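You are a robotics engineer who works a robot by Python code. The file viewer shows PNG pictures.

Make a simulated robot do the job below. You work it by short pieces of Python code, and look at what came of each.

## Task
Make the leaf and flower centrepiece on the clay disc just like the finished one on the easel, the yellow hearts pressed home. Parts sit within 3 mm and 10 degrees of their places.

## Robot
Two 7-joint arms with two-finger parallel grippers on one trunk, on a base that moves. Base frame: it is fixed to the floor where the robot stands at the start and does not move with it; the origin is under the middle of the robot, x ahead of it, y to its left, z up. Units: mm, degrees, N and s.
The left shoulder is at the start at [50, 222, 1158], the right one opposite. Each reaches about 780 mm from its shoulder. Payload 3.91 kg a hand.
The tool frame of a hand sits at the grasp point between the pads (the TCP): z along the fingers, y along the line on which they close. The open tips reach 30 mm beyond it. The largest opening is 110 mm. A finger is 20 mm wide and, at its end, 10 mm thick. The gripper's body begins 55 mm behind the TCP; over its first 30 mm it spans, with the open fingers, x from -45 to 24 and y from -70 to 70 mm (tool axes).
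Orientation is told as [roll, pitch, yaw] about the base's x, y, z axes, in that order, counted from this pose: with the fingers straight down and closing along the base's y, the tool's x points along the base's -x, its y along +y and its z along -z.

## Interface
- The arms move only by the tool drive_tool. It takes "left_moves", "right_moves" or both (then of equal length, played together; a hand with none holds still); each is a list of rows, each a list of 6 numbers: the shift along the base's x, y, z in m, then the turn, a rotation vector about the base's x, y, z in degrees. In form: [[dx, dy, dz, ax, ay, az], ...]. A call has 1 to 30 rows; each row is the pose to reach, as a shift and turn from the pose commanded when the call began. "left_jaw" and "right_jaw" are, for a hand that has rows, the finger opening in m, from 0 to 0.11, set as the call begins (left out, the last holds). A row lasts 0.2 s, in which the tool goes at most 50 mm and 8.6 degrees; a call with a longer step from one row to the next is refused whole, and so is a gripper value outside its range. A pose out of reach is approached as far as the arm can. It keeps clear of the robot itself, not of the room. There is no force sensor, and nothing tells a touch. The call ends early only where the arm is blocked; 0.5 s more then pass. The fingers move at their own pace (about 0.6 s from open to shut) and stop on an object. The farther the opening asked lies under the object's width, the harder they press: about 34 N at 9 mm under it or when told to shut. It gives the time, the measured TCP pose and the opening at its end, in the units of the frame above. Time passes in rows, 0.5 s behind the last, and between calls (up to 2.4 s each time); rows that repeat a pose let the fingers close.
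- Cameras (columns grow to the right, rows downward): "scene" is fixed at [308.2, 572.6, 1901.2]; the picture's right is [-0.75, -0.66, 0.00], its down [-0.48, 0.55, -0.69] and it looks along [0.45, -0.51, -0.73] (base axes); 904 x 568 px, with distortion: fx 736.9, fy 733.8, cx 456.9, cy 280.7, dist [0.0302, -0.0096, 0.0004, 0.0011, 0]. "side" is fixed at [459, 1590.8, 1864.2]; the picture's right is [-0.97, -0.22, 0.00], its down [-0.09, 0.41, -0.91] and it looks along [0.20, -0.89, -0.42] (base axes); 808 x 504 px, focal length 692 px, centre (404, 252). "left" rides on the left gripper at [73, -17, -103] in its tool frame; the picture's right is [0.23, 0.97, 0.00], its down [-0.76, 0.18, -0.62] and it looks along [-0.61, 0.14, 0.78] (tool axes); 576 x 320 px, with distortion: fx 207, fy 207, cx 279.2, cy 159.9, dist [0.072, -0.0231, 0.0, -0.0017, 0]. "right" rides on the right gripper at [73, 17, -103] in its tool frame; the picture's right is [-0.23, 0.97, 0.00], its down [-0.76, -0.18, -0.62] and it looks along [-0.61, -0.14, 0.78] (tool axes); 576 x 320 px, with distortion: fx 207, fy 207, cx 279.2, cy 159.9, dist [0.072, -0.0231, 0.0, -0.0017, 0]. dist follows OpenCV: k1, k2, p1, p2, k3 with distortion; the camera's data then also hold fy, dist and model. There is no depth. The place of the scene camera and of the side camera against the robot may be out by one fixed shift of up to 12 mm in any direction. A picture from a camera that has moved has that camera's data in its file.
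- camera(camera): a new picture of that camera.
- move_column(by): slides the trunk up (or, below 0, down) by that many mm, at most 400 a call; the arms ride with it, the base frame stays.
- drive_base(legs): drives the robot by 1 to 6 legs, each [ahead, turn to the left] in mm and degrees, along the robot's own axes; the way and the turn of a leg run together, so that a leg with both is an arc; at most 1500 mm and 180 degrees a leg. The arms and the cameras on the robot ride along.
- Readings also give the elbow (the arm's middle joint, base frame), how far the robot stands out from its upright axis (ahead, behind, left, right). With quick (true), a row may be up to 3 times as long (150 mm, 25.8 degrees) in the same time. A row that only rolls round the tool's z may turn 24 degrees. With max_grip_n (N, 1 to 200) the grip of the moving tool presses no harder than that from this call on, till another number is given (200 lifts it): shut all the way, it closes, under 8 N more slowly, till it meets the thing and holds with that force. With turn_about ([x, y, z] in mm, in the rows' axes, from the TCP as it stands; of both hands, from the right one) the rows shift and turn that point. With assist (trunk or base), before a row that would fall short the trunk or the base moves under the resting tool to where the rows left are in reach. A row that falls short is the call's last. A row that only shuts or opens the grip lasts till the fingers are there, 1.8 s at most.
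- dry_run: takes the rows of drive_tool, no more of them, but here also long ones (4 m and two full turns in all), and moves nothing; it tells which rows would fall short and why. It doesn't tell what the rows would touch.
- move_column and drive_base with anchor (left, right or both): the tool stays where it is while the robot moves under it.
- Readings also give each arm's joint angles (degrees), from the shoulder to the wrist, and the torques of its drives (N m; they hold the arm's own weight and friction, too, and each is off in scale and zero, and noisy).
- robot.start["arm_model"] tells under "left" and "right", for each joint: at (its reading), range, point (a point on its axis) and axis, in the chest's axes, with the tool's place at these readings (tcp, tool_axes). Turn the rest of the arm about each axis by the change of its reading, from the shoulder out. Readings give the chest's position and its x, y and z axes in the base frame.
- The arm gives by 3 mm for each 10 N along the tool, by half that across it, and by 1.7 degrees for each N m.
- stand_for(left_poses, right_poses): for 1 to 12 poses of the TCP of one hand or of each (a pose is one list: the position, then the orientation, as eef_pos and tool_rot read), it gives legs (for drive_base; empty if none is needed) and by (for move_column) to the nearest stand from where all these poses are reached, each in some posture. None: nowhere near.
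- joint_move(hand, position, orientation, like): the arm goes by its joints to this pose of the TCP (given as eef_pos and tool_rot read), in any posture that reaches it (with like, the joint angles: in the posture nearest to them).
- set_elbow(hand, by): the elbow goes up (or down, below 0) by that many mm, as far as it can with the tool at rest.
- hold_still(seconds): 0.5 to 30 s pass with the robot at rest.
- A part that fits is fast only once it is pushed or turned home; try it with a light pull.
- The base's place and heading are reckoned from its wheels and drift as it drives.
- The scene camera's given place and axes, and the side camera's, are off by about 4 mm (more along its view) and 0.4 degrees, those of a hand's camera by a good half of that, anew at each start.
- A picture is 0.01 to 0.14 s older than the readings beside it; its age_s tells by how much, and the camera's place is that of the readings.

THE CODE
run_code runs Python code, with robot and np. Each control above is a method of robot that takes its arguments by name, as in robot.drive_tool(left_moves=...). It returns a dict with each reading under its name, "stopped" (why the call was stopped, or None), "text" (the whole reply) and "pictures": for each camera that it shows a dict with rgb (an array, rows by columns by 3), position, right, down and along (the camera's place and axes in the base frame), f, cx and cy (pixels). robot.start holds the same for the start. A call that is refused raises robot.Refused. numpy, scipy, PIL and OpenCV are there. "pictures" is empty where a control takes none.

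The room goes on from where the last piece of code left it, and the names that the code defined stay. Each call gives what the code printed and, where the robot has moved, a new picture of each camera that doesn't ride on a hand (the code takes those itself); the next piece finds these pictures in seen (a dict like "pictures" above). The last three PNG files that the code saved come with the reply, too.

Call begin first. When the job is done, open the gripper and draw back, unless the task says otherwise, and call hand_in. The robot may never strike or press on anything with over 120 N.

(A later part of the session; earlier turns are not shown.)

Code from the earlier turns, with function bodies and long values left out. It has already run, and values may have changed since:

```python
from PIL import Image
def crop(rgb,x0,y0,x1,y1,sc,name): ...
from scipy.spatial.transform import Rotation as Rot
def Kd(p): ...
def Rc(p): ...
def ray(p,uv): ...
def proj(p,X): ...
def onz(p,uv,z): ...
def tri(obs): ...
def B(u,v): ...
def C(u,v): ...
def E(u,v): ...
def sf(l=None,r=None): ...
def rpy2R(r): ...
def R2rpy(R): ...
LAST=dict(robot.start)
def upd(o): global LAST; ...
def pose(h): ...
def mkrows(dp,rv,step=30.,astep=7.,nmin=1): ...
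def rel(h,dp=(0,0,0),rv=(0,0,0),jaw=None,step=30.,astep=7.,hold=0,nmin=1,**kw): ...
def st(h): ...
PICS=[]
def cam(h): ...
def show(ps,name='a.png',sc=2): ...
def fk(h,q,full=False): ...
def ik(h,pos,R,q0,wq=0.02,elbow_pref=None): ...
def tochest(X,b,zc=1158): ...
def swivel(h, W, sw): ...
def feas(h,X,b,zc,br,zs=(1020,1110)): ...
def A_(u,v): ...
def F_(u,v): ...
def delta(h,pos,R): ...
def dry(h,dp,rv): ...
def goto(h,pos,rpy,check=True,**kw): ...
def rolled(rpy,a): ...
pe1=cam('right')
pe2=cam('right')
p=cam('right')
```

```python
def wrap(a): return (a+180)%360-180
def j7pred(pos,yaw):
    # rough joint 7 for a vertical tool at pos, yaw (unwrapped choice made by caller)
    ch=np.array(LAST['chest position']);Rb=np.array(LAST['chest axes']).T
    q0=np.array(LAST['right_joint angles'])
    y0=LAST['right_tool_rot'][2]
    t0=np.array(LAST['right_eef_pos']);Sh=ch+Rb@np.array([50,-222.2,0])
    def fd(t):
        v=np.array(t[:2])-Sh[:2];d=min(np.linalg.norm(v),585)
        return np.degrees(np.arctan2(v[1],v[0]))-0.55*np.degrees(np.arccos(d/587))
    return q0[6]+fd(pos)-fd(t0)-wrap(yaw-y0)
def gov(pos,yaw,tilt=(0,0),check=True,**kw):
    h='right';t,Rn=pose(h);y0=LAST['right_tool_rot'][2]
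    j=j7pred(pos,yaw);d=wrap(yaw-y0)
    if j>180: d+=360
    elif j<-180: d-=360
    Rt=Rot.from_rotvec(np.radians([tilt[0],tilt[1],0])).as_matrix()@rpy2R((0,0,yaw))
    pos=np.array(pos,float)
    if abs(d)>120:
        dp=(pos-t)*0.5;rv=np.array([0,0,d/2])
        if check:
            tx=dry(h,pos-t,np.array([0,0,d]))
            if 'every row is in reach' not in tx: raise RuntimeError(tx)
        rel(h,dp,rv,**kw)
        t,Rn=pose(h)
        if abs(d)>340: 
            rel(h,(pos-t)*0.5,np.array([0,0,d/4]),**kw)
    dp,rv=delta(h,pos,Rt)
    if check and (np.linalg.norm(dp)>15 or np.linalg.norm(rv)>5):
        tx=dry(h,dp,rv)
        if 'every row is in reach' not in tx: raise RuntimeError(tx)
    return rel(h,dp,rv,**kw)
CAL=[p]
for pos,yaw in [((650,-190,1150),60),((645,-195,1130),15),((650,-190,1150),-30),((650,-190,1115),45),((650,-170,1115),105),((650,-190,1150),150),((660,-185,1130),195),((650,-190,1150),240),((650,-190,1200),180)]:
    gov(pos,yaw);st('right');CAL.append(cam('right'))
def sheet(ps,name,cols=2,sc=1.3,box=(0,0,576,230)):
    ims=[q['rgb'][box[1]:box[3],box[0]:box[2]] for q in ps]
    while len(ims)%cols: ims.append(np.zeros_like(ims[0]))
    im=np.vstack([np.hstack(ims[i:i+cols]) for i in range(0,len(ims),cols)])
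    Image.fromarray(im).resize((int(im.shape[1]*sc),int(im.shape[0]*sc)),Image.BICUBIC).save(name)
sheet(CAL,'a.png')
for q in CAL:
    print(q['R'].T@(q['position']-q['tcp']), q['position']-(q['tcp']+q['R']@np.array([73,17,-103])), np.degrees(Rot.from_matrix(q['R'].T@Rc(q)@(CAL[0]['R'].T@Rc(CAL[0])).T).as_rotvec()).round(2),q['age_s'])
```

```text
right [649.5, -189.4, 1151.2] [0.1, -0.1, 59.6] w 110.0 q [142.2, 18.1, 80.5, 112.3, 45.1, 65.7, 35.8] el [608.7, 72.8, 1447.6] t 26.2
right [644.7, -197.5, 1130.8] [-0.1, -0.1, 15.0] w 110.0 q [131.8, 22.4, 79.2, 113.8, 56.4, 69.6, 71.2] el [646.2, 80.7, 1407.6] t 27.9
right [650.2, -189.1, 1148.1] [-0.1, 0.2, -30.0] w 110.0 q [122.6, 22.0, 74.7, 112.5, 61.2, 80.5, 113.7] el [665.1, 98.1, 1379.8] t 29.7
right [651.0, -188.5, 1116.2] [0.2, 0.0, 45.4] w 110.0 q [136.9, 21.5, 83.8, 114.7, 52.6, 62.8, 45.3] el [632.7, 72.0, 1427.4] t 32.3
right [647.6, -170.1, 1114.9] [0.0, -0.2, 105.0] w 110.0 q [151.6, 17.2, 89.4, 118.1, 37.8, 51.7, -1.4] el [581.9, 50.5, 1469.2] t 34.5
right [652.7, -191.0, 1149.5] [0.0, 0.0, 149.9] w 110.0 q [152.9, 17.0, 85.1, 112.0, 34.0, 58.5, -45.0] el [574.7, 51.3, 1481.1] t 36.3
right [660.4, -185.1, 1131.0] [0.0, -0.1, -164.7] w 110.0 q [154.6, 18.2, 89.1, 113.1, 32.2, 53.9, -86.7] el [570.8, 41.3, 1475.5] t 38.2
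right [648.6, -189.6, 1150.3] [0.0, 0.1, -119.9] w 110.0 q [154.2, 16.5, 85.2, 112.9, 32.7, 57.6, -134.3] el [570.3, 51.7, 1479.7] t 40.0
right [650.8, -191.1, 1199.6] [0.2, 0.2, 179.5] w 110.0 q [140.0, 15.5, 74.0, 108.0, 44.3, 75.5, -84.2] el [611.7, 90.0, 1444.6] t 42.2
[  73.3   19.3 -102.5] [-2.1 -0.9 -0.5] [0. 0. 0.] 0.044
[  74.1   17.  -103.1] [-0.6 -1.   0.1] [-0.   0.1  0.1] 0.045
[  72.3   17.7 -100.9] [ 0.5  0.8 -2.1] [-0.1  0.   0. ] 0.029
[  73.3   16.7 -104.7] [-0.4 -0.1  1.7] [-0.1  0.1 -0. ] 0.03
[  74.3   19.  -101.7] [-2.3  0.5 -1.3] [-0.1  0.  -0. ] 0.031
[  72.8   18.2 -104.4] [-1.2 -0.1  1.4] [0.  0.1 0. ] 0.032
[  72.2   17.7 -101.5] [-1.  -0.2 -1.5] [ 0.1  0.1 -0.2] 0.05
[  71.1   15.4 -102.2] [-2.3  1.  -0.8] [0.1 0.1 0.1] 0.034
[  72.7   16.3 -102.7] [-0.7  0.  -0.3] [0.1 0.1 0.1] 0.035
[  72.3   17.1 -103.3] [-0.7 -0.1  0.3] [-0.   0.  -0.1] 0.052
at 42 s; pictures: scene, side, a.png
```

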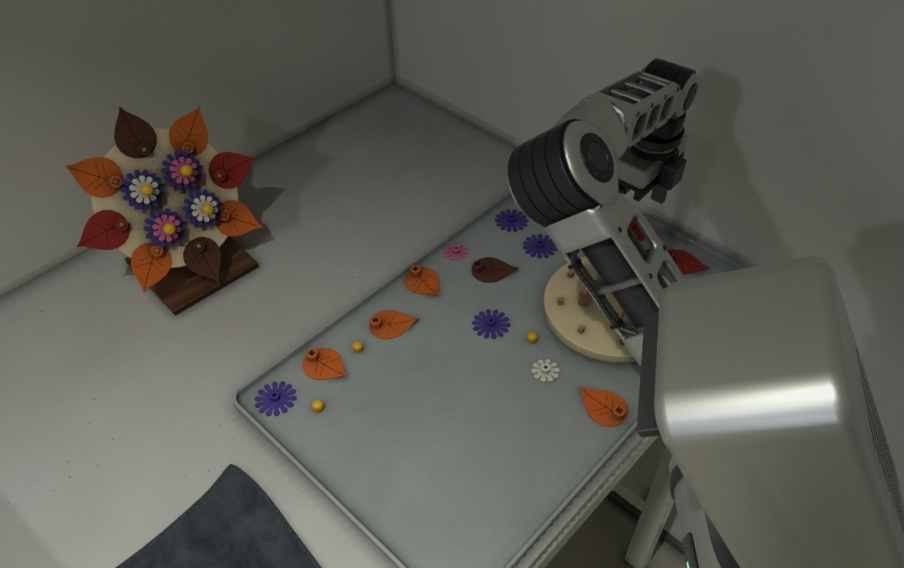

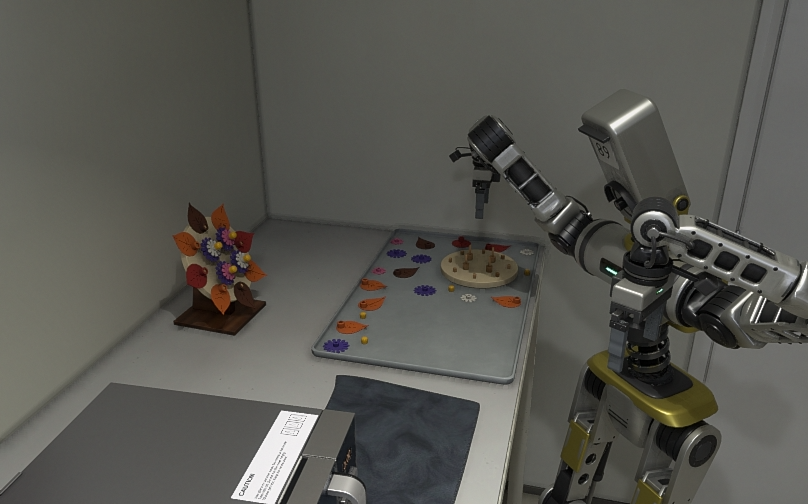

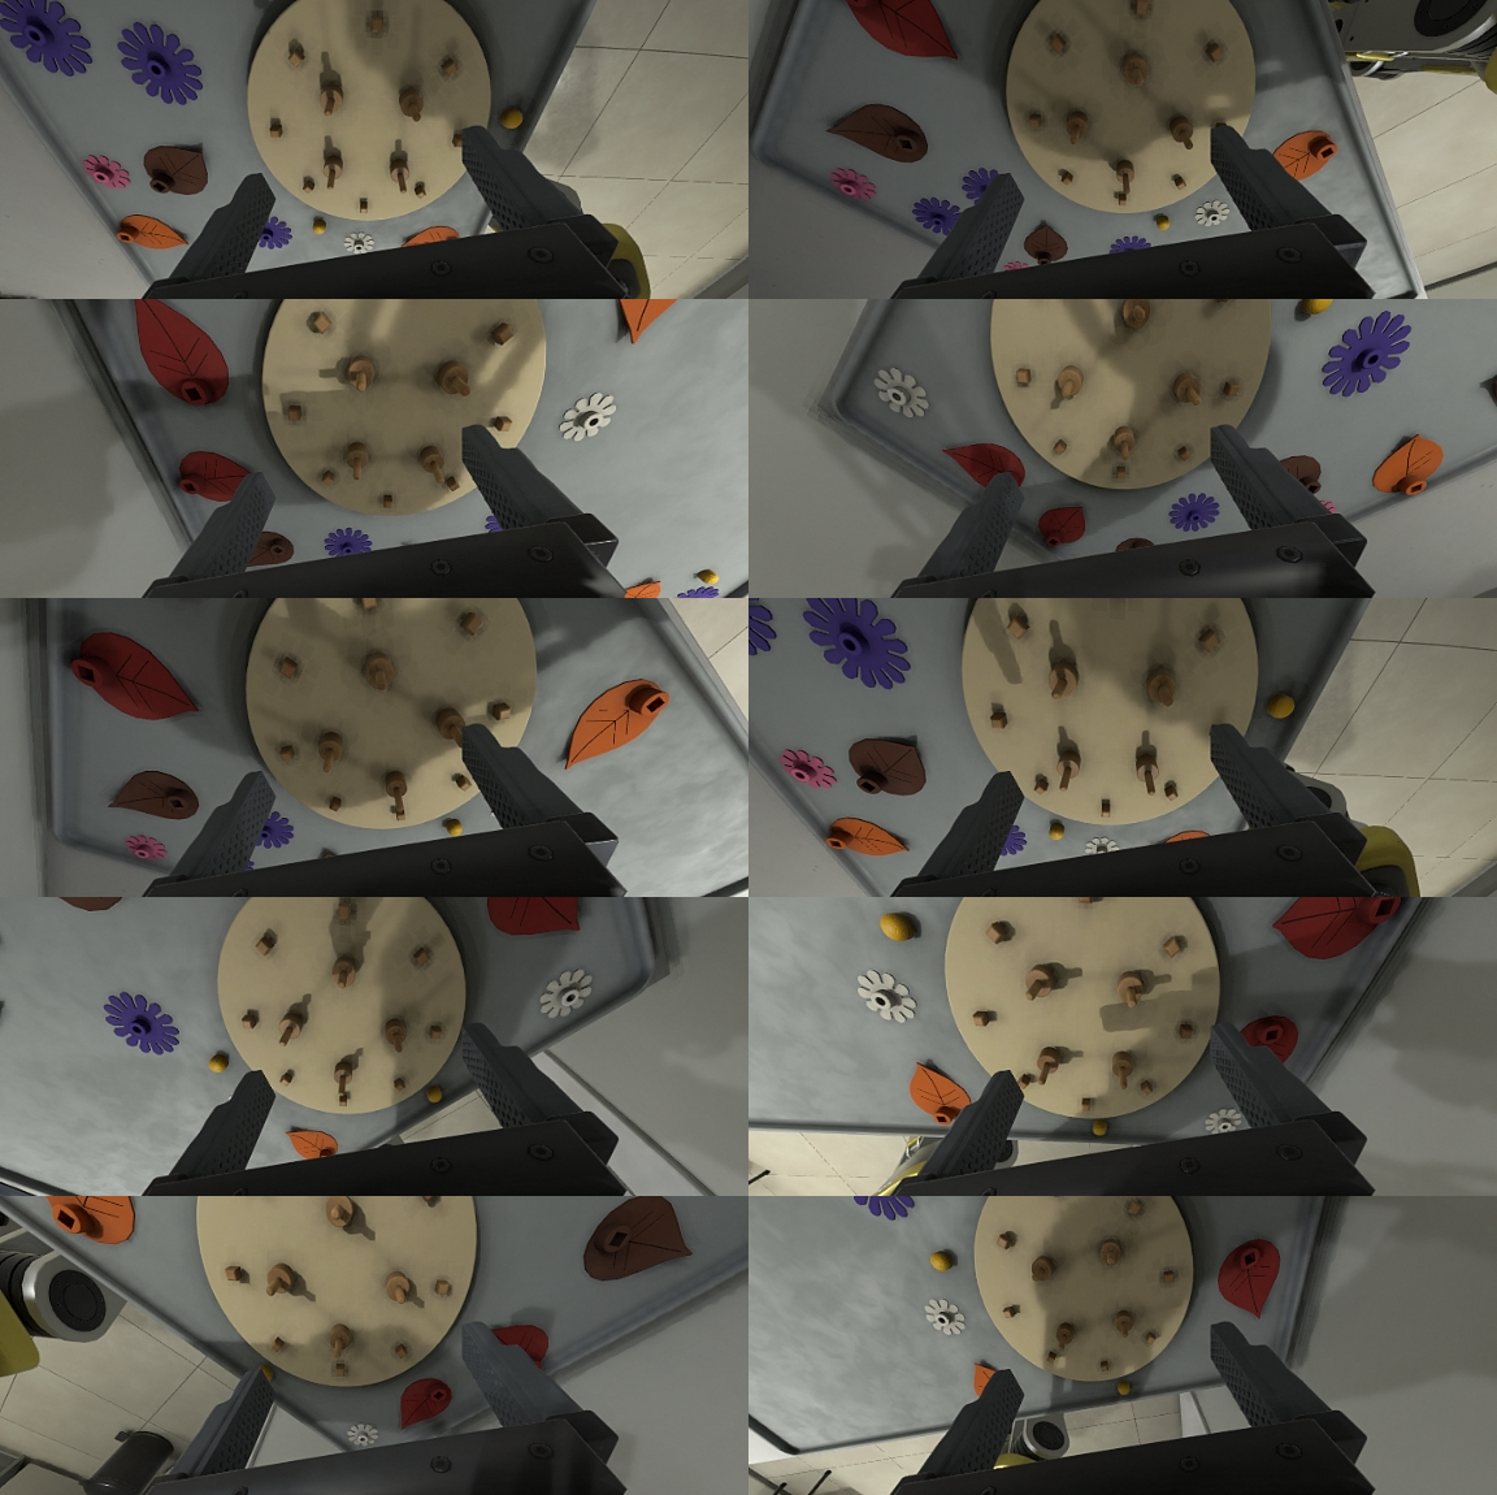

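```python
q=CAL[7]
crop(q['rgb'],130,0,390,180,5,'a.png')
def chroma(rgb):
    f=rgb.astype(float)+3
    return np.log(f[...,0]/f[...,1]),np.log(f[...,0]/f[...,2]),np.log(f[...,1]/f[...,2])
c1,c2,c3=chroma(CAL[4]['rgb'])
im=np.hstack([np.clip((c1[:190,170:430]+0.1)/0.6,0,1),np.clip((c2[:190,170:430]+0.1)/1.1,0,1)])*255
Image.fromarray(im.astype(np.uint8)).resize((520*3,190*3),Image.NEAREST).save('b.png')
crop(CAL[4]['rgb'],170,0,430,190,5,'c.png')
```

```text
at 42 s; pictures: a.png, b.png, c.png
```

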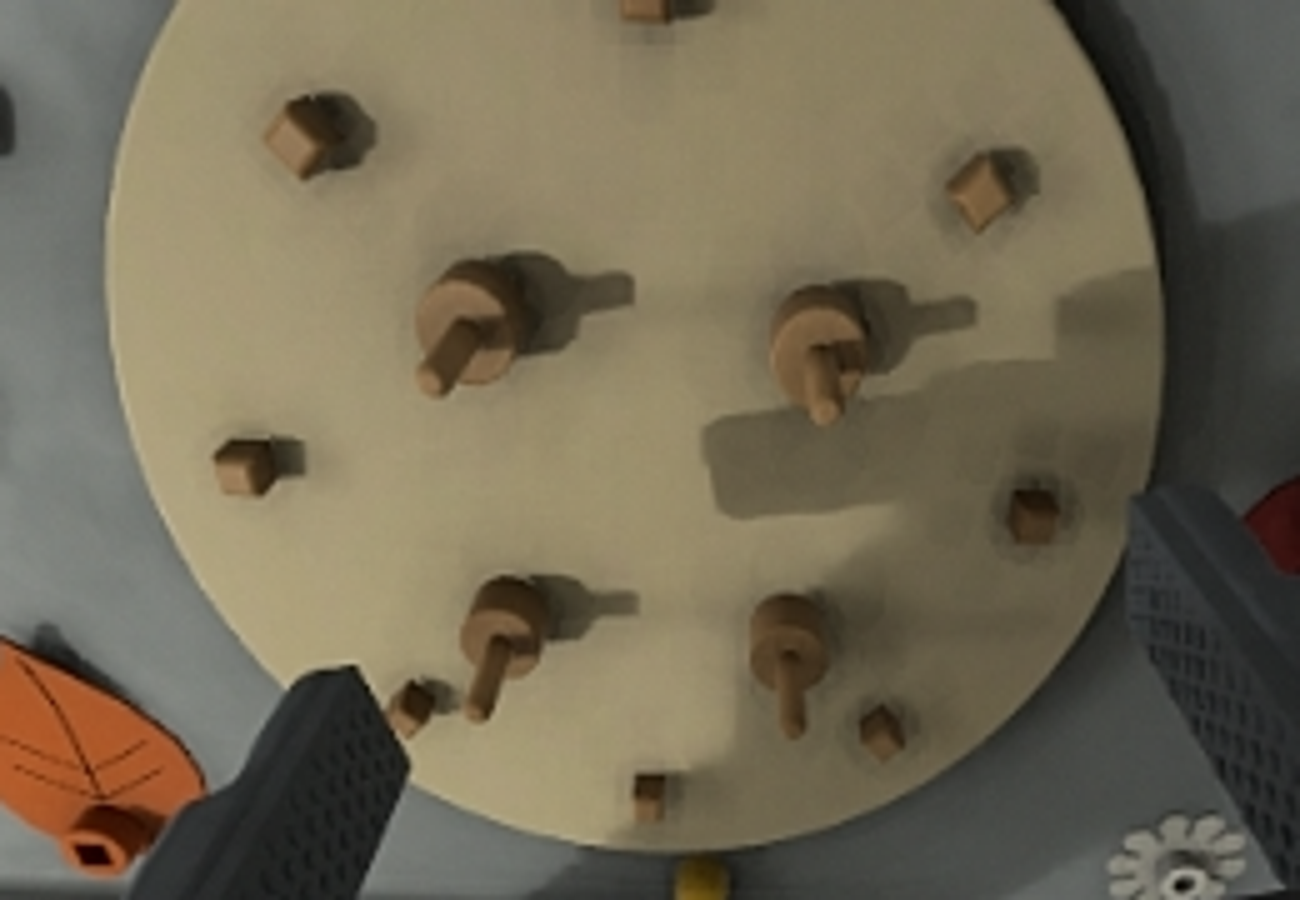

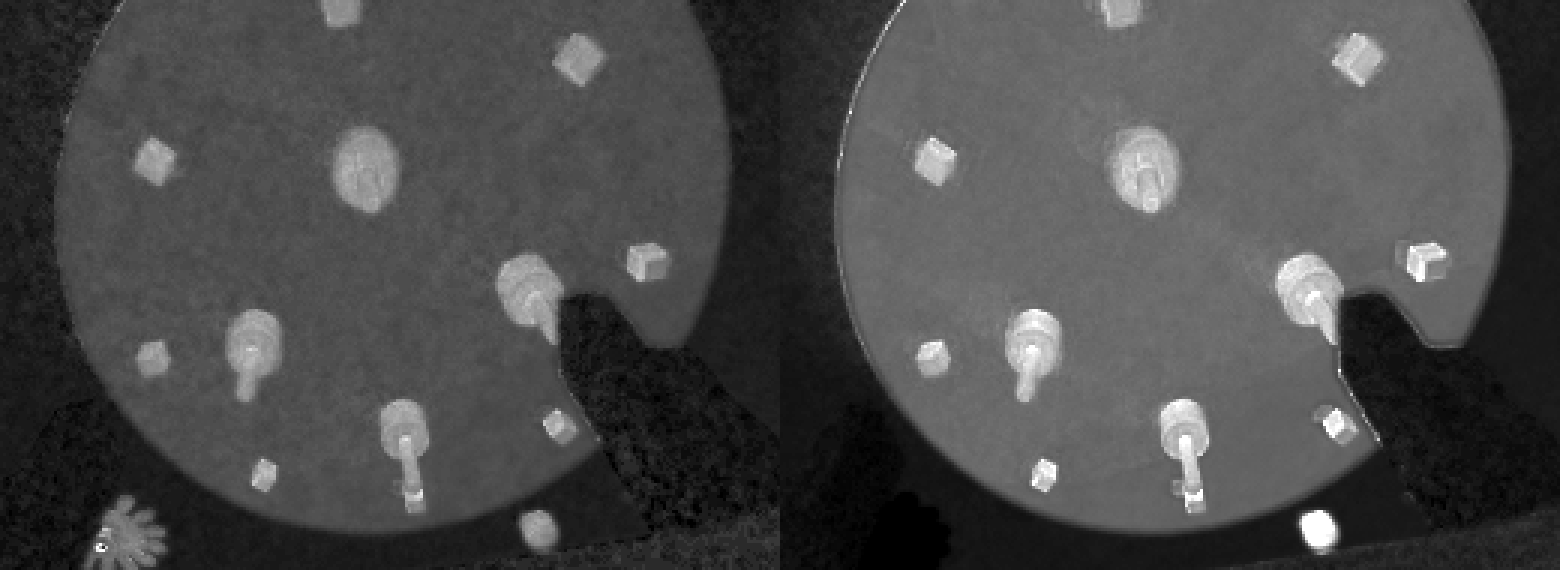

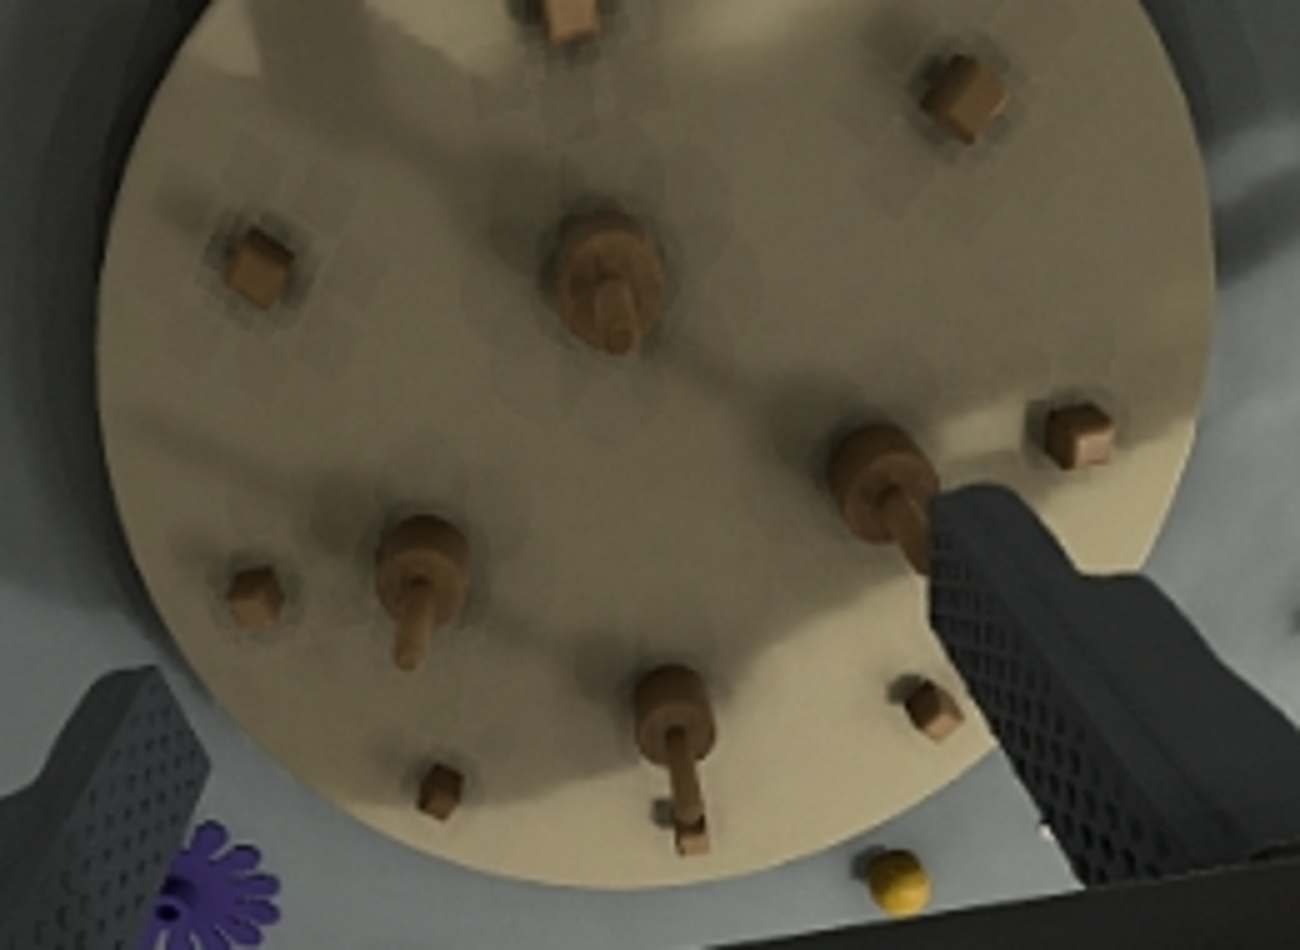

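```python
src = r'''
import numpy as np, cv2
from scipy.spatial.transform import Rotation as Rot
from scipy.ndimage import map_coordinates
from scipy.optimize import least_squares
from PIL import Image
FX,CX,CY=207.,279.2,159.9
K1,K2,PP1,PP2=0.072,-0.0231,0.0,-0.0017
def pj(Xc):
    z=np.maximum(Xc[...,2],1.);x=Xc[...,0]/z;y=Xc[...,1]/z;r2=np.minimum(x*x+y*y,3.2);k=1+K1*r2+K2*r2*r2
    xd=x*k+2*PP1*x*y+PP2*(r2+2*x*x);yd=y*k+PP1*(r2+2*y*y)+2*PP2*x*y
    return np.stack([FX*xd+CX,FX*yd+CY],-1)
def pjw(X,cp): return pj((np.asarray(X,float)-cp[0])@cp[1])
def rv2R(v): return Rot.from_rotvec(np.radians(v)).as_matrix()
def Rz(a):
    c,s=np.cos(np.radians(a)),np.sin(np.radians(a));return np.array([[c,-s,0],[s,c,0],[0,0,1.]])
def circ(r,z,n=32,c=(0,0)):
    a=np.arange(n)*2*np.pi/n;return np.c_[c[0]+r*np.cos(a),c[1]+r*np.sin(a),np.full(n,float(z))]
def cyl(r,z0,z1,n=32,c=(0,0)): return np.vstack([circ(r,z0,n,c),circ(r,z1,n,c)])
def box(x0,x1,y0,y1,z0,z1): return np.array([[x,y,z] for x in(x0,x1) for y in(y0,y1) for z in(z0,z1)],float)
def hullidx(uv): return cv2.convexHull(uv.astype(np.float32),returnPoints=False)[:,0]
def sample_poly(uv,idx,sp=1.5,closed=True):
    a=idx;b=np.roll(idx,-1);d=uv[b]-uv[a];L=np.linalg.norm(d,axis=1)+1e-9
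    area=(uv[a,0]*uv[b,1]-uv[b,0]*uv[a,1]).sum()
    nrm=np.c_[d[:,1],-d[:,0]]/L[:,None]*np.sign(area)
    cs=np.r_[0,np.cumsum(L)];n=int(min(600,max(8,cs[-1]/sp)));s=(np.arange(n)+.5)*cs[-1]/n
    k=np.clip(np.searchsorted(cs,s)-1,0,len(a)-1);f=(s-cs[k])/L[k]
    return a[k],b[k],f,nrm[k]
def fillmask(polys,dil=0,shape=(320,576)):
    m=np.zeros(shape,np.uint8)
    for uv in polys: cv2.fillPoly(m,[np.round(np.clip(uv,-3000,3000)*16).astype(np.int32)],1,shift=4)
    if dil: m=cv2.dilate(m,cv2.getStructuringElement(cv2.MORPH_ELLIPSE,(2*dil+1,2*dil+1)))
    return m
def inmask(m,uv):
    u=np.round(uv[:,0]).astype(int);v=np.round(uv[:,1]).astype(int)
    out=(u<3)|(v<3)|(u>m.shape[1]-4)|(v>m.shape[0]-4)
    return out|(m[np.clip(v,0,m.shape[0]-1),np.clip(u,0,m.shape[1]-1)]>0)
def samp(img,P):
    return np.stack([map_coordinates(img[...,c],[P[...,1],P[...,0]],order=1,mode='nearest') for c in range(3)],-1)
def edges(img,uv,nrm,half=2.5,mode='chroma',hin=None):
    hin=half if hin is None else hin
    t=np.arange(-hin,half+1e-6,0.25)
    C=samp(img,uv[:,None]+t[None,:,None]*nrm[:,None])
    ci=C[:,:3].mean(1);co=C[:,-3:].mean(1)
    if mode=='chroma':
        e=co/(np.linalg.norm(co,axis=1)[:,None]+1e-6);w=ci-(ci*e).sum(1)[:,None]*e
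    else: w=ci-co
    con=np.linalg.norm(w,axis=1)+1e-6
    al=((C-co[:,None])*w[:,None]).sum(2)/(con**2)[:,None]-0.5
    cr=(al[:,:-1]>0)&(al[:,1:]<=0)
    tt=t[:-1][None]+0.25*al[:,:-1]/np.where(cr,al[:,:-1]-al[:,1:],1)
    sc=np.where(cr,np.abs(tt),99);k=sc.argmin(1);r=np.arange(len(uv))
    return tt[r,k],np.where(sc[r,k]<50,con,0),ci,co
def lr(c,i,j): return np.log((c[...,i]+3.)/(c[...,j]+3.))
'''
open('vis.py','w').write(src);exec(src)
HE_t=np.array([73.,17,-103]);HE_R=Rot.from_matrix(np.array([q['R'].T@Rc(q) for q in CAL])).mean().as_matrix()
def fingers(w):
    o=[]
    for s in(1,-1):
        o.append(box(-10,10,s*w/2,s*(w/2+10),-60,30));o.append(box(-12,12,s*w/2,s*(w/2+17),-60,2))
    return o
def gripmask(w,dil=3):
    polys=[np.array([[75,275],[115,214],[432,169],[452,162],[478,184],[576,300],[576,320],[0,320]],float)]
    for V in fingers(w):
        uv=pjw(V,(HE_t,HE_R));polys.append(uv[hullidx(uv)])
    return fillmask(polys,dil)
DN=['cx','cy','z','th','R','rp','a','hp','rq','rc','hc','rn','hn']
DP=np.array([650,-192,1008,0,113,80,8,12,46,8,15,3,40.])
def disc_prims(d):
    cx,cy,z,th,R,rp,a,hp,rq,rc,hc,rn,hn=d;o=[];T=np.array([cx,cy,z])
    o.append(('disc',cyl(R,-15,0,96)+T))
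    for k in range(8): o.append(('peg',box(rp-a/2,rp+a/2,-a/2,a/2,0,hp)@Rz(th+45*k).T+T))
    for k in range(4):
        o.append(('col',cyl(rc,0,hc,24,(rq,0))@Rz(th+90*k).T+T))
        o.append(('pin',np.vstack([cyl(rn,hc,hn-1.5,16,(rq,0)),circ(rn-1,hn,16,(rq,0))])@Rz(th+90*k).T+T))
    return o
def camp(q): return (np.array(q['position'],float),Rc(q))
def overlay(q,polys,box_,sc,name=None,col=(0,255,0),pts=None):
    x0,y0,x1,y1=box_
    im=cv2.resize(q['rgb'][y0:y1,x0:x1],None,fx=sc,fy=sc,interpolation=cv2.INTER_CUBIC)
    f=lambda uv:np.round(np.clip((np.array(uv)-[x0,y0]+0.5)*sc-0.5,-9000,9000)*16).astype(np.int32)
    for uv in polys: cv2.polylines(im,[f(uv)],True,col,1,cv2.LINE_AA,shift=4)
    if pts is not None:
        for u in f(pts): cv2.circle(im,(int(u[0]),int(u[1])),16,(255,0,255),-1,cv2.LINE_AA,shift=4)
    if name: Image.fromarray(im).save(name)
    return im
def sil(prims,cp):
    o=[]
    for k,V in prims:
        uv=pjw(V,cp);o.append(uv[hullidx(uv)])
    return o
# rough init from hand-picked points
def G(u,v): return (130+u/5,v/5)
def G4(u,v): return (170+u/5,v/5)
for n,(a,b) in {'pin':((432,383),(510/2,288/2))}.items(): pass
print(onz(CAL[7],[G(295,143),G(975,200),G(1035,528),G(882,738),G(648,808),G(408,715),G(238,476)],1020))
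print(onz(CAL[7],[G(432,383),G(826,412),G(793,730),G(478,712)],1048))
print(onz(CAL[0],[(456/2,90/2),(581/2,42/2),(692/2,105/2),(646/2,296/2),(559/2,320/2),(475/2,288/2),(424/2,204/2)],1020))
print(onz(CAL[0],[(505/2,172/2),(641/2,180/2),(622/2,292/2),(509/2,287/2)],1048))
```

```text
[[ 703.7 -105.  1020. ]
 [ 700.4 -222.9 1020. ]
 [ 640.3 -247.  1020. ]
 [ 583.9 -220.6 1020. ]
 [ 559.  -161.3 1020. ]
 [ 586.3 -103.3 1020. ]
 [ 644.7  -78.9 1020. ]]
[[ 674.4 -129.5 1048. ]
 [ 672.5 -197.3 1048. ]
 [ 604.9 -195.9 1048. ]
 [ 607.  -128.4 1048. ]]
[[ 705.4 -223.1 1020. ]
 [ 645.6 -244.6 1020. ]
 [ 588.4 -220.6 1020. ]
 [ 591.3 -103.9 1020. ]
 [ 650.1  -80.8 1020. ]
 [ 707.6 -106.5 1020. ]
 [ 731.4 -164.3 1020. ]]
[[ 680.4 -194.6 1048. ]
 [ 613.5 -193.  1048. ]
 [ 614.  -125.9 1048. ]
 [ 681.4 -127.2 1048. ]]
at 42 s; pictures: none, as the robot has not moved
```

```python
X,e=tri([(CAL[7],G(432,383)),(CAL[0],(509/2,287/2))]);print(X,e)
X,e=tri([(CAL[7],G(793,730)),(CAL[0],(641/2,180/2))]);print(X,e)
X,e=tri([(CAL[7],G(295,143)),(CAL[0],(475/2,288/2))]);print(X,e)
X,e=tri([(CAL[7],G(882,738)),(CAL[0],(692/2,105/2))]);print(X,e)
def colok(kind,ci,co):
    if kind=='disc': return (lr(ci,0,2)>0.22)&(lr(ci,0,1)<0.2)&(lr(co,0,2)<0.15)&(lr(co,0,1)<0.1)
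    return (lr(ci,0,1)>0.2)&(lr(ci,0,1)<0.55)&(lr(co,0,1)<0.19)
def disc_samples(q,d,cp,half=2.5,extra=None):
    img=q['rgb'].astype(float);pr=disc_prims(d);uvs=[pjw(V,cp) for k,V in pr];hs=[hullidx(u) for u in uvs]
    gm=gripmask(q['w'])
    if extra is not None: gm=gm|extra
    off=np.r_[0,np.cumsum([len(V) for k,V in pr])];out=[]
    for i,(k,V) in enumerate(pr):
        a,b,f,n=sample_poly(uvs[i],hs[i],3.0 if k=='disc' else 1.0)
        P=uvs[i][a]*(1-f[:,None])+uvs[i][b]*f[:,None]
        om=fillmask([uvs[j][hs[j]] for j in range(1,len(pr)) if j!=i])
        ok=~inmask(gm,P)&~inmask(om,P)&~inmask(om,P+n*2.5)
        if not ok.any(): continue
        a,b,f,n,P=a[ok],b[ok],f[ok],n[ok],P[ok]
        t,con,ci,co=edges(img,P,n,half,'lum' if k=='disc' else 'chroma',hin=min(half,2.0) if k=='pin' else half)
        ok=(con>4)&colok(k,ci,co)
        out.append(np.c_[a+off[i],b+off[i],f,n,P+n*t[:,None],np.full(len(a),i)][ok])
    return np.vstack(out) if out else np.zeros((0,8))
def sres(Vall,cp,s):
    a=s[:,0].astype(int);b=s[:,1].astype(int);f=s[:,2:3]
    uv=pjw(Vall,cp)
    return ((uv[a]*(1-f)+uv[b]*f-s[:,5:7])*s[:,3:5]).sum(1)
def pert(cp,x): return (cp[0]+x[:3],rv2R(x[3:6])@cp[1])
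def bundle(qs,d,xs,half,free=None):
    cps=[camp(q) for q in qs]
    ss=[disc_samples(q,d,pert(c,x),half) for q,c,x in zip(qs,cps,xs)]
    nd=len(d)
    def f(v):
        V=np.vstack([V for k,V in disc_prims(v[:nd])]);r=[]
        for i,(c,s) in enumerate(zip(cps,ss)):
            x=v[nd+6*i:nd+6*i+6];r.append(sres(V,pert(c,x),s)/0.5);r.append(x/np.array([2,2,2,.3,.3,.3]))
        r.append((v[:nd]-d)*0.05)
        return np.concatenate(r)
    s=least_squares(f,np.r_[d,xs.ravel()],loss='soft_l1',max_nfev=8)
    d=s.x[:nd];xs=s.x[nd:].reshape(-1,6)
    V=np.vstack([V for k,V in disc_prims(d)])
    rms=[(len(s_),round(float(np.std(sres(V,pert(c,x),s_))),2)) for c,x,s_ in zip(cps,xs,ss)]
    return d,xs,rms
```

```text
[ 679.2 -133.9 1059.7] [array([ 1.2, -1.3]), array([0.8, 1. ])]
[ 615.  -196.  1060.3] [array([ 1.2, -1.2]), array([1. , 1.5])]
[ 705.6 -108.1 1024.7] [array([ 1.4, -1.6]), array([0.9, 1. ])]
[ 588.9 -220.6 1025.3] [array([ 0.9, -0.8]), array([0.8, 1.3])]
at 42 s; pictures: none, as the robot has not moved
```

```python
d=np.array([647,-164.5,1014,44,113,83,8,11,46,8,15,3,46.]);xs=np.zeros((len(CAL),6))
for half in (6,5,4,3,2.5,2.5):
    d,xs,rms=bundle(CAL,d,xs,half);print(dict(zip(DN,d.round(2).tolist())),rms)
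with np.printoptions(precision=2):
    for q,x in zip(CAL,xs):
        c=pert(camp(q),x);print(x, q['R'].T@(c[0]-q['tcp']),np.degrees(Rot.from_matrix(q['R'].T@c[1]@HE_R.T).as_rotvec()))
overlay(CAL[7],sil(disc_prims(d),pert(camp(CAL[7]),xs[7])),(130,0,390,180),5,'a.png')
overlay(CAL[4],sil(disc_prims(d),pert(camp(CAL[4]),xs[4]))+sil([(0,V) for V in fingers(110)],(HE_t,HE_R)),(130,0,430,190),4.5,'b.png')
```

```text
{'cx': 647.01, 'cy': -164.49, 'z': 1013.84, 'th': 43.67, 'R': 107.42, 'rp': 82.69, 'a': 7.44, 'hp': 11.56, 'rq': 45.74, 'rc': 8.49, 'hc': 16.99, 'rn': 3.09, 'hn': 43.75} [(489, 1.7), (432, 1.22), (518, 1.38), (421, 1.31), (606, 1.35), (568, 0.89), (511, 1.15), (561, 0.74), (477, 1.0), (472, 0.86)]
{'cx': 647.08, 'cy': -165.04, 'z': 1016.21, 'th': 43.96, 'R': 105.74, 'rp': 82.0, 'a': 7.45, 'hp': 10.82, 'rq': 45.4, 'rc': 8.68, 'hc': 16.14, 'rn': 2.88, 'hn': 42.48} [(604, 0.51), (564, 0.39), (685, 0.37), (541, 0.48), (694, 0.45), (626, 0.5), (595, 0.43), (663, 0.34), (556, 0.38), (500, 0.27)]
{'cx': 647.34, 'cy': -166.69, 'z': 1026.17, 'th': 43.67, 'R': 101.46, 'rp': 78.71, 'a': 7.2, 'hp': 9.96, 'rq': 43.62, 'rc': 8.4, 'hc': 15.06, 'rn': 2.71, 'hn': 40.41} [(591, 0.28), (600, 0.27), (686, 0.26), (544, 0.3), (693, 0.31), (624, 0.39), (593, 0.29), (670, 0.29), (563, 0.32), (513, 0.22)]
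{'cx': 647.39, 'cy': -166.75, 'z': 1025.78, 'th': 43.65, 'R': 101.61, 'rp': 78.8, 'a': 7.25, 'hp': 9.96, 'rq': 43.68, 'rc': 8.43, 'hc': 15.13, 'rn': 2.71, 'hn': 40.63} [(565, 0.25), (590, 0.23), (678, 0.22), (546, 0.26), (681, 0.25), (620, 0.33), (574, 0.23), (667, 0.27), (564, 0.29), (522, 0.22)]
{'cx': 647.4, 'cy': -166.88, 'z': 1025.34, 'th': 43.65, 'R': 101.74, 'rp': 78.91, 'a': 7.31, 'hp': 9.95, 'rq': 43.75, 'rc': 8.47, 'hc': 15.13, 'rn': 2.7, 'hn': 40.79} [(543, 0.22), (584, 0.22), (668, 0.21), (545, 0.24), (673, 0.22), (610, 0.27), (565, 0.2), (651, 0.25), (562, 0.26), (511, 0.21)]
{'cx': 647.41, 'cy': -166.9, 'z': 1025.3, 'th': 43.65, 'R': 101.75, 'rp': 78.93, 'a': 7.32, 'hp': 9.94, 'rq': 43.76, 'rc': 8.48, 'hc': 15.12, 'rn': 2.7, 'hn': 40.81} [(544, 0.22), (584, 0.22), (665, 0.21), (547, 0.24), (671, 0.22), (607, 0.28), (568, 0.2), (657, 0.25), (567, 0.26), (513, 0.21)]
[-1.08 -0.06 -0.29  0.49  0.14 -0.11] [  73.09   20.32 -102.21] [ 0.01 -0.56  0.1 ]
[-1.53  0.89 -0.78  0.54 -0.42  0.26] [  74.15   18.75 -102.31] [ 0.08 -0.64 -0.13]
[-0.04  1.92  1.03  0.03 -0.47  0.  ] [  71.81   19.54 -101.89] [-0.02 -0.49  0.02]
[ 1.6   1.56 -0.9  -0.49 -0.35 -0.01] [  72.68   18.87 -103.78] [ 0.17 -0.56 -0.01]
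[ 0.31 -0.09  1.83  0.27 -0.44 -0.14] [  74.1    18.7  -103.57] [ 0.06 -0.52  0.09]
[-0.66 -1.44  0.42  0.52 -0.09 -0.02] [  74.05   19.17 -104.78] [ 0.27 -0.4   0.02]
[-1.13 -0.71  1.37  0.16  0.48 -0.11] [  71.58   18.86 -102.87] [-0.03 -0.49 -0.07]
[ 1.04 -1.93  0.33 -0.23  0.66  0.14] [  71.56   17.58 -102.55] [ 0.02 -0.7  -0.07]
[ 0.92 -0.47 -0.6  -0.66  0.16  0.14] [  72.72   17.37 -102.07] [-0.12 -0.65 -0.05]
[ 0.52  0.42 -3.34 -0.14  0.59  0.27] [ 72.81  16.7  -99.95] [-0.16 -0.62 -0.35]
at 42 s; pictures: a.png, b.png
```

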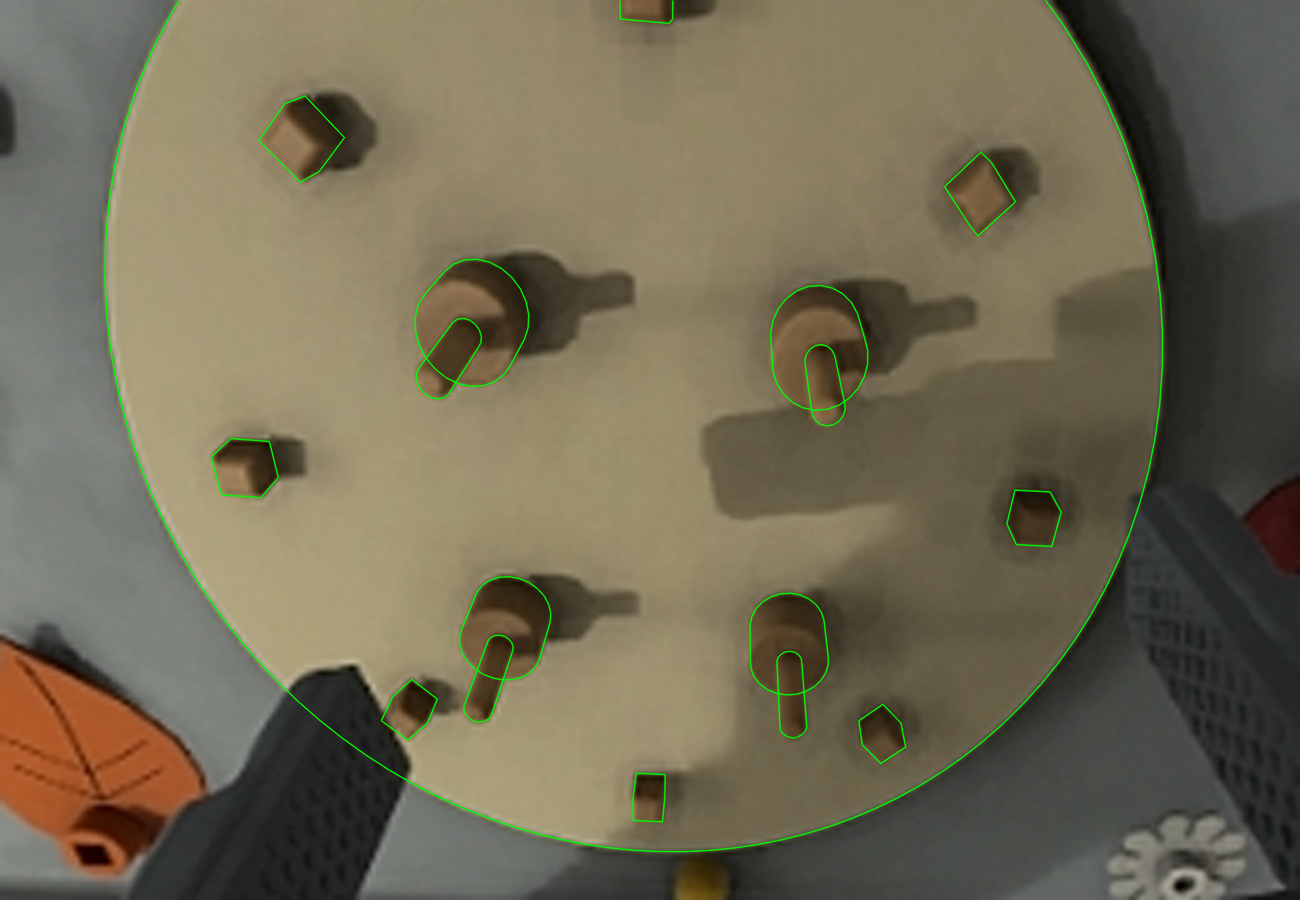

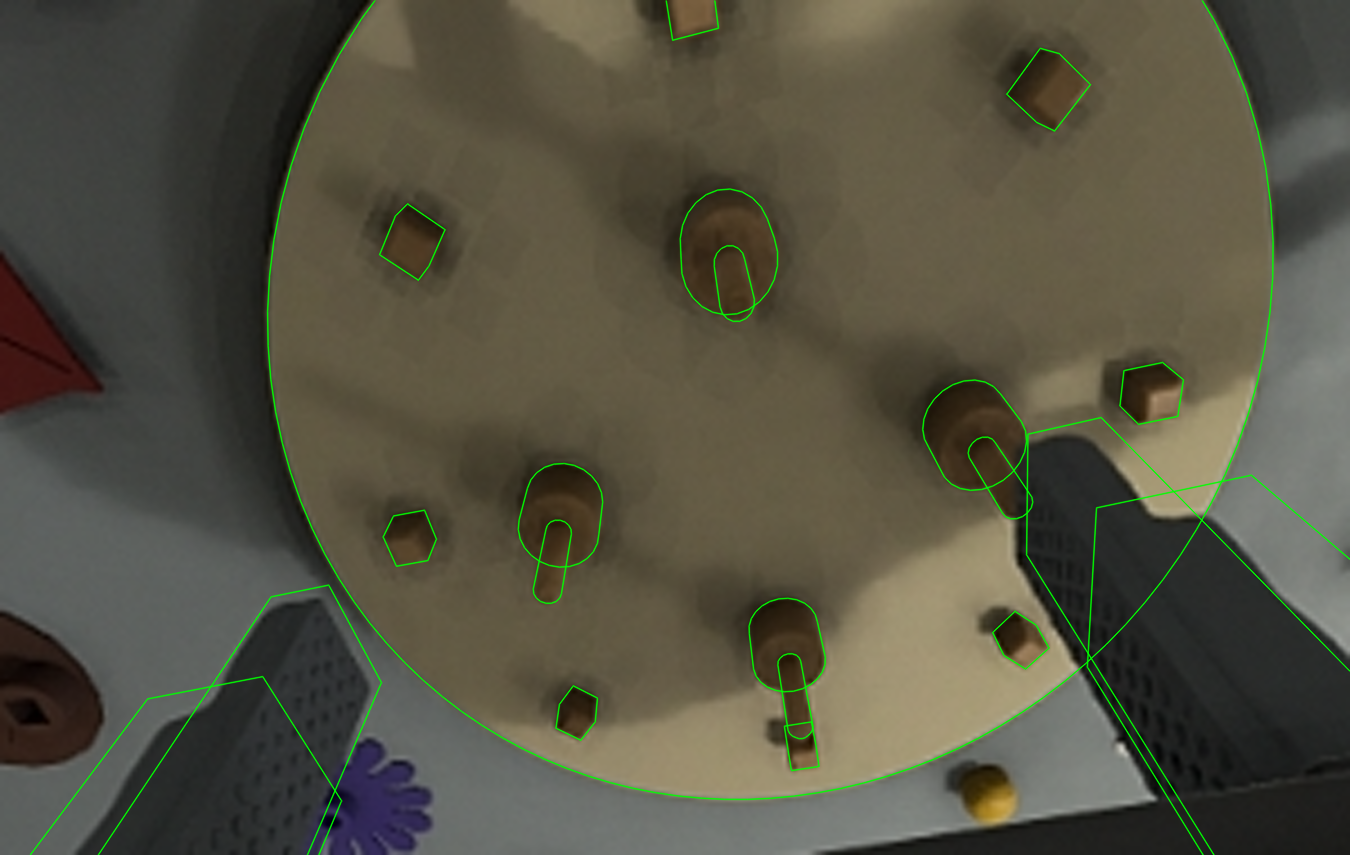

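```python
CMD=[np.array(LAST['right_eef_pos'],float),rpy2R(LAST['right_tool_rot'])]
def rel(h,dp=(0,0,0),rv=(0,0,0),jaw=None,step=30.,astep=7.,hold=0,nmin=1,**kw):
    dp=np.array(dp,float);rv=np.array(rv,float)
    n=max(nmin,int(np.ceil(np.linalg.norm(dp)/step)),int(np.ceil(np.linalg.norm(rv)/astep)))
    parts=int(np.ceil(n/(30-hold)))
    for j in range(parts):
        rows=mkrows(dp/parts,rv/parts,step,astep,int(np.ceil(nmin/parts)))
        if j==parts-1: rows+= [rows[-1]]*hold
        a={h+'_moves':[[float(x) for x in r] for r in rows]}
        if jaw is not None: a[h+'_jaw']=jaw/1000.
        o=upd(robot.drive_tool(**a,**kw))
        if h=='right':
            CMD[0]=CMD[0]+dp/parts;CMD[1]=rv2R(rv/parts)@CMD[1]
            e=np.linalg.norm(CMD[0]-LAST['right_eef_pos'])
            if e>7: print('WARN cmd-reading',CMD[0]-LAST['right_eef_pos'],o['text'])
        if o['stopped']: raise RuntimeError('STOPPED '+str(o['stopped'])+o['text'])
    return o
def rpose(h): return np.array(LAST[h+'_eef_pos'],float),rpy2R(LAST[h+'_tool_rot'])
def pose(h): return (CMD[0].copy(),CMD[1].copy()) if h=='right' else rpose(h)
def cam(h):
    o=robot.camera(camera=h); upd(o); p=o['pictures'][h]
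    if h in('left','right'):
        p['tcp'],p['R']=rpose(h); p['w']=LAST[h+'_grip_width']; p['q']=LAST[h+'_joint angles']; p['cmd']=pose(h)
        p['chest']=(np.array(LAST['chest position']),np.array(LAST['chest axes']).T);p['tq']=LAST[h+'_joint torques']
    p['name']=h; p['id']=len(PICS); PICS.append(p); return p
CAL2=[]
for pos,yaw,tilt in [((650,-165,1240),150,(0,0)),((600,-165,1160),150,(0,0)),((720,-165,1160),150,(0,0)),((680,-90,1140),105,(0,0)),((650,-220,1160),105,(0,0)),((650,-150,1115),105,(0,0)),((652,-150,1115),105,(0,0)),((652,-148,1115),105,(0,0)),((652,-148,1113),105,(0,0)),((650,-150,1115),105,(0,0)),
   ((650,-165,1140),105,(15,0)),((650,-165,1140),105,(-15,0)),((650,-165,1140),105,(0,15)),((650,-165,1140),105,(0,-15)),((650,-165,1130),30,(0,0)),((680,-165,1230),0,(0,0)),((690,-165,1130),-20,(0,0))]:
    try:
        gov(pos,yaw,tilt,hold=1);q=cam('right');CAL2.append(q)
        t,R=fk('right',q['q']);Rb=q['chest'][1]
        print(pos,yaw,q['tcp']-q['cmd'][0],Rb@t+q['chest'][0]-q['cmd'][0],q['position']-q['cmd'][0]-q['cmd'][1]@HE_t,q['chest'][0],LAST['right_elbow'])
    except RuntimeError as e: print(pos,e)
sheet(CAL2,'a.png',3,0.9)
```

```text
(650, -165, 1240) 150 [0.7 1.2 0.7] [-0.4  0.6 -1. ] [-0.   0.8 -0.7] [ 229.5  190.1 1227.6] [617.7, 121.9, 1429.5]
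(600, -165, 1160) 150 [ 0.7  2.7 -0.9] [-0.7  2.3 -0.9] [-0.8  1.6 -1.8] [ 229.4  190.1 1227.6] [628.0, 111.6, 1424.8]
(720, -165, 1160) 150 [ 1.   1.  -0.7] [-1.   1.1 -1.8] [ 0.5  0.2 -2.8] [ 229.3  190.1 1227.6] [653.1, 113.7, 1392.3]
(680, -90, 1140) 105 [-1.3  1.8  0.1] [-1.2  0.7 -0.4] [-2.   1.  -0.5] [ 229.5  190.1 1227.6] [643.9, 196.4, 1355.7]
(650, -220, 1160) 105 [-0.9  1.9 -0.3] [-1.4  2.1 -1. ] [-3.9  1.1 -1.5] [ 229.5  190.5 1227.6] [667.9, 66.9, 1375.4]
(650, -150, 1115) 105 [-1.2  0.2 -1.5] [-2.9  0.5 -1.5] [-3.2  0.2 -0.6] [ 229.5  190.  1227.6] [662.7, 134.1, 1363.5]
(652, -150, 1115) 105 [-1.   0.3 -2.8] [-2.8 -0.2 -1.3] [-3.6 -0.1 -0.9] [ 229.5  190.1 1227.6] [667.3, 131.3, 1363.9]
(652, -148, 1115) 105 [-1.4  0.6 -0.9] [-2.4  1.1 -1. ] [-3.7  1.6 -1. ] [ 229.4  190.3 1227.6] [664.0, 135.7, 1360.9]
(652, -148, 1113) 105 [-2.1  0.9  0.7] [-2.   1.3 -0. ] [-2.8  1.1 -0.5] [ 229.5  190.2 1227.6] [664.0, 135.7, 1360.9]
(650, -150, 1115) 105 [-2.  -1.  -0.6] [-2.3  0.1 -1.4] [-3.5  0.6 -2. ] [ 229.4  189.9 1227.6] [663.4, 131.3, 1357.1]
(650, -165, 1140) 105 [-0.9 -0.2 -0.2] [-0.9  0.3 -0.3] [-1.3 -0.1 -0. ] [ 229.4  190.  1227.6] [661.9, 66.2, 1384.6]
(650, -165, 1140) 105 [-0.7  1.1  0.9] [-1.5  0.8 -0.1] [-1.7  1.4 -0.9] [ 229.6  190.4 1227.6] [658.7, 173.8, 1342.7]
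(650, -165, 1140) 105 [-2.6  1.1  0.8] [-2.1  0.7 -0.1] [-2.6  1.4 -0.4] [ 229.4  190.1 1227.6] [679.5, 123.8, 1339.9]
(650, -165, 1140) 105 [-0.9  0.3 -1.7] [-1.2  0.3 -1.3] [-1.8  0.1 -0.7] [ 229.6  190.1 1227.6] [646.2, 109.3, 1403.8]
(650, -165, 1130) 30 [-0.8  1.6 -0.7] [-1.5  0.5 -0.7] [-2.9  0.3 -1.8] [ 229.6  190.1 1227.6] [680.3, 120.9, 1327.6]
(680, -165, 1230) 0 [-1.7  2.   1. ] [-2.   1.6 -0.3] [-1.9  3.7 -0.1] [ 229.4  190.1 1228. ] [673.2, 119.2, 1356.7]
(690, -165, 1130) -20 [-2.  -0.8 -1.3] [-2.1  0.4 -0.6] [-1.9  1.3 -0.9] [ 229.3  190.2 1228. ] [691.3, 121.2, 1298.0]
at 64 s; pictures: scene, side, a.png
```

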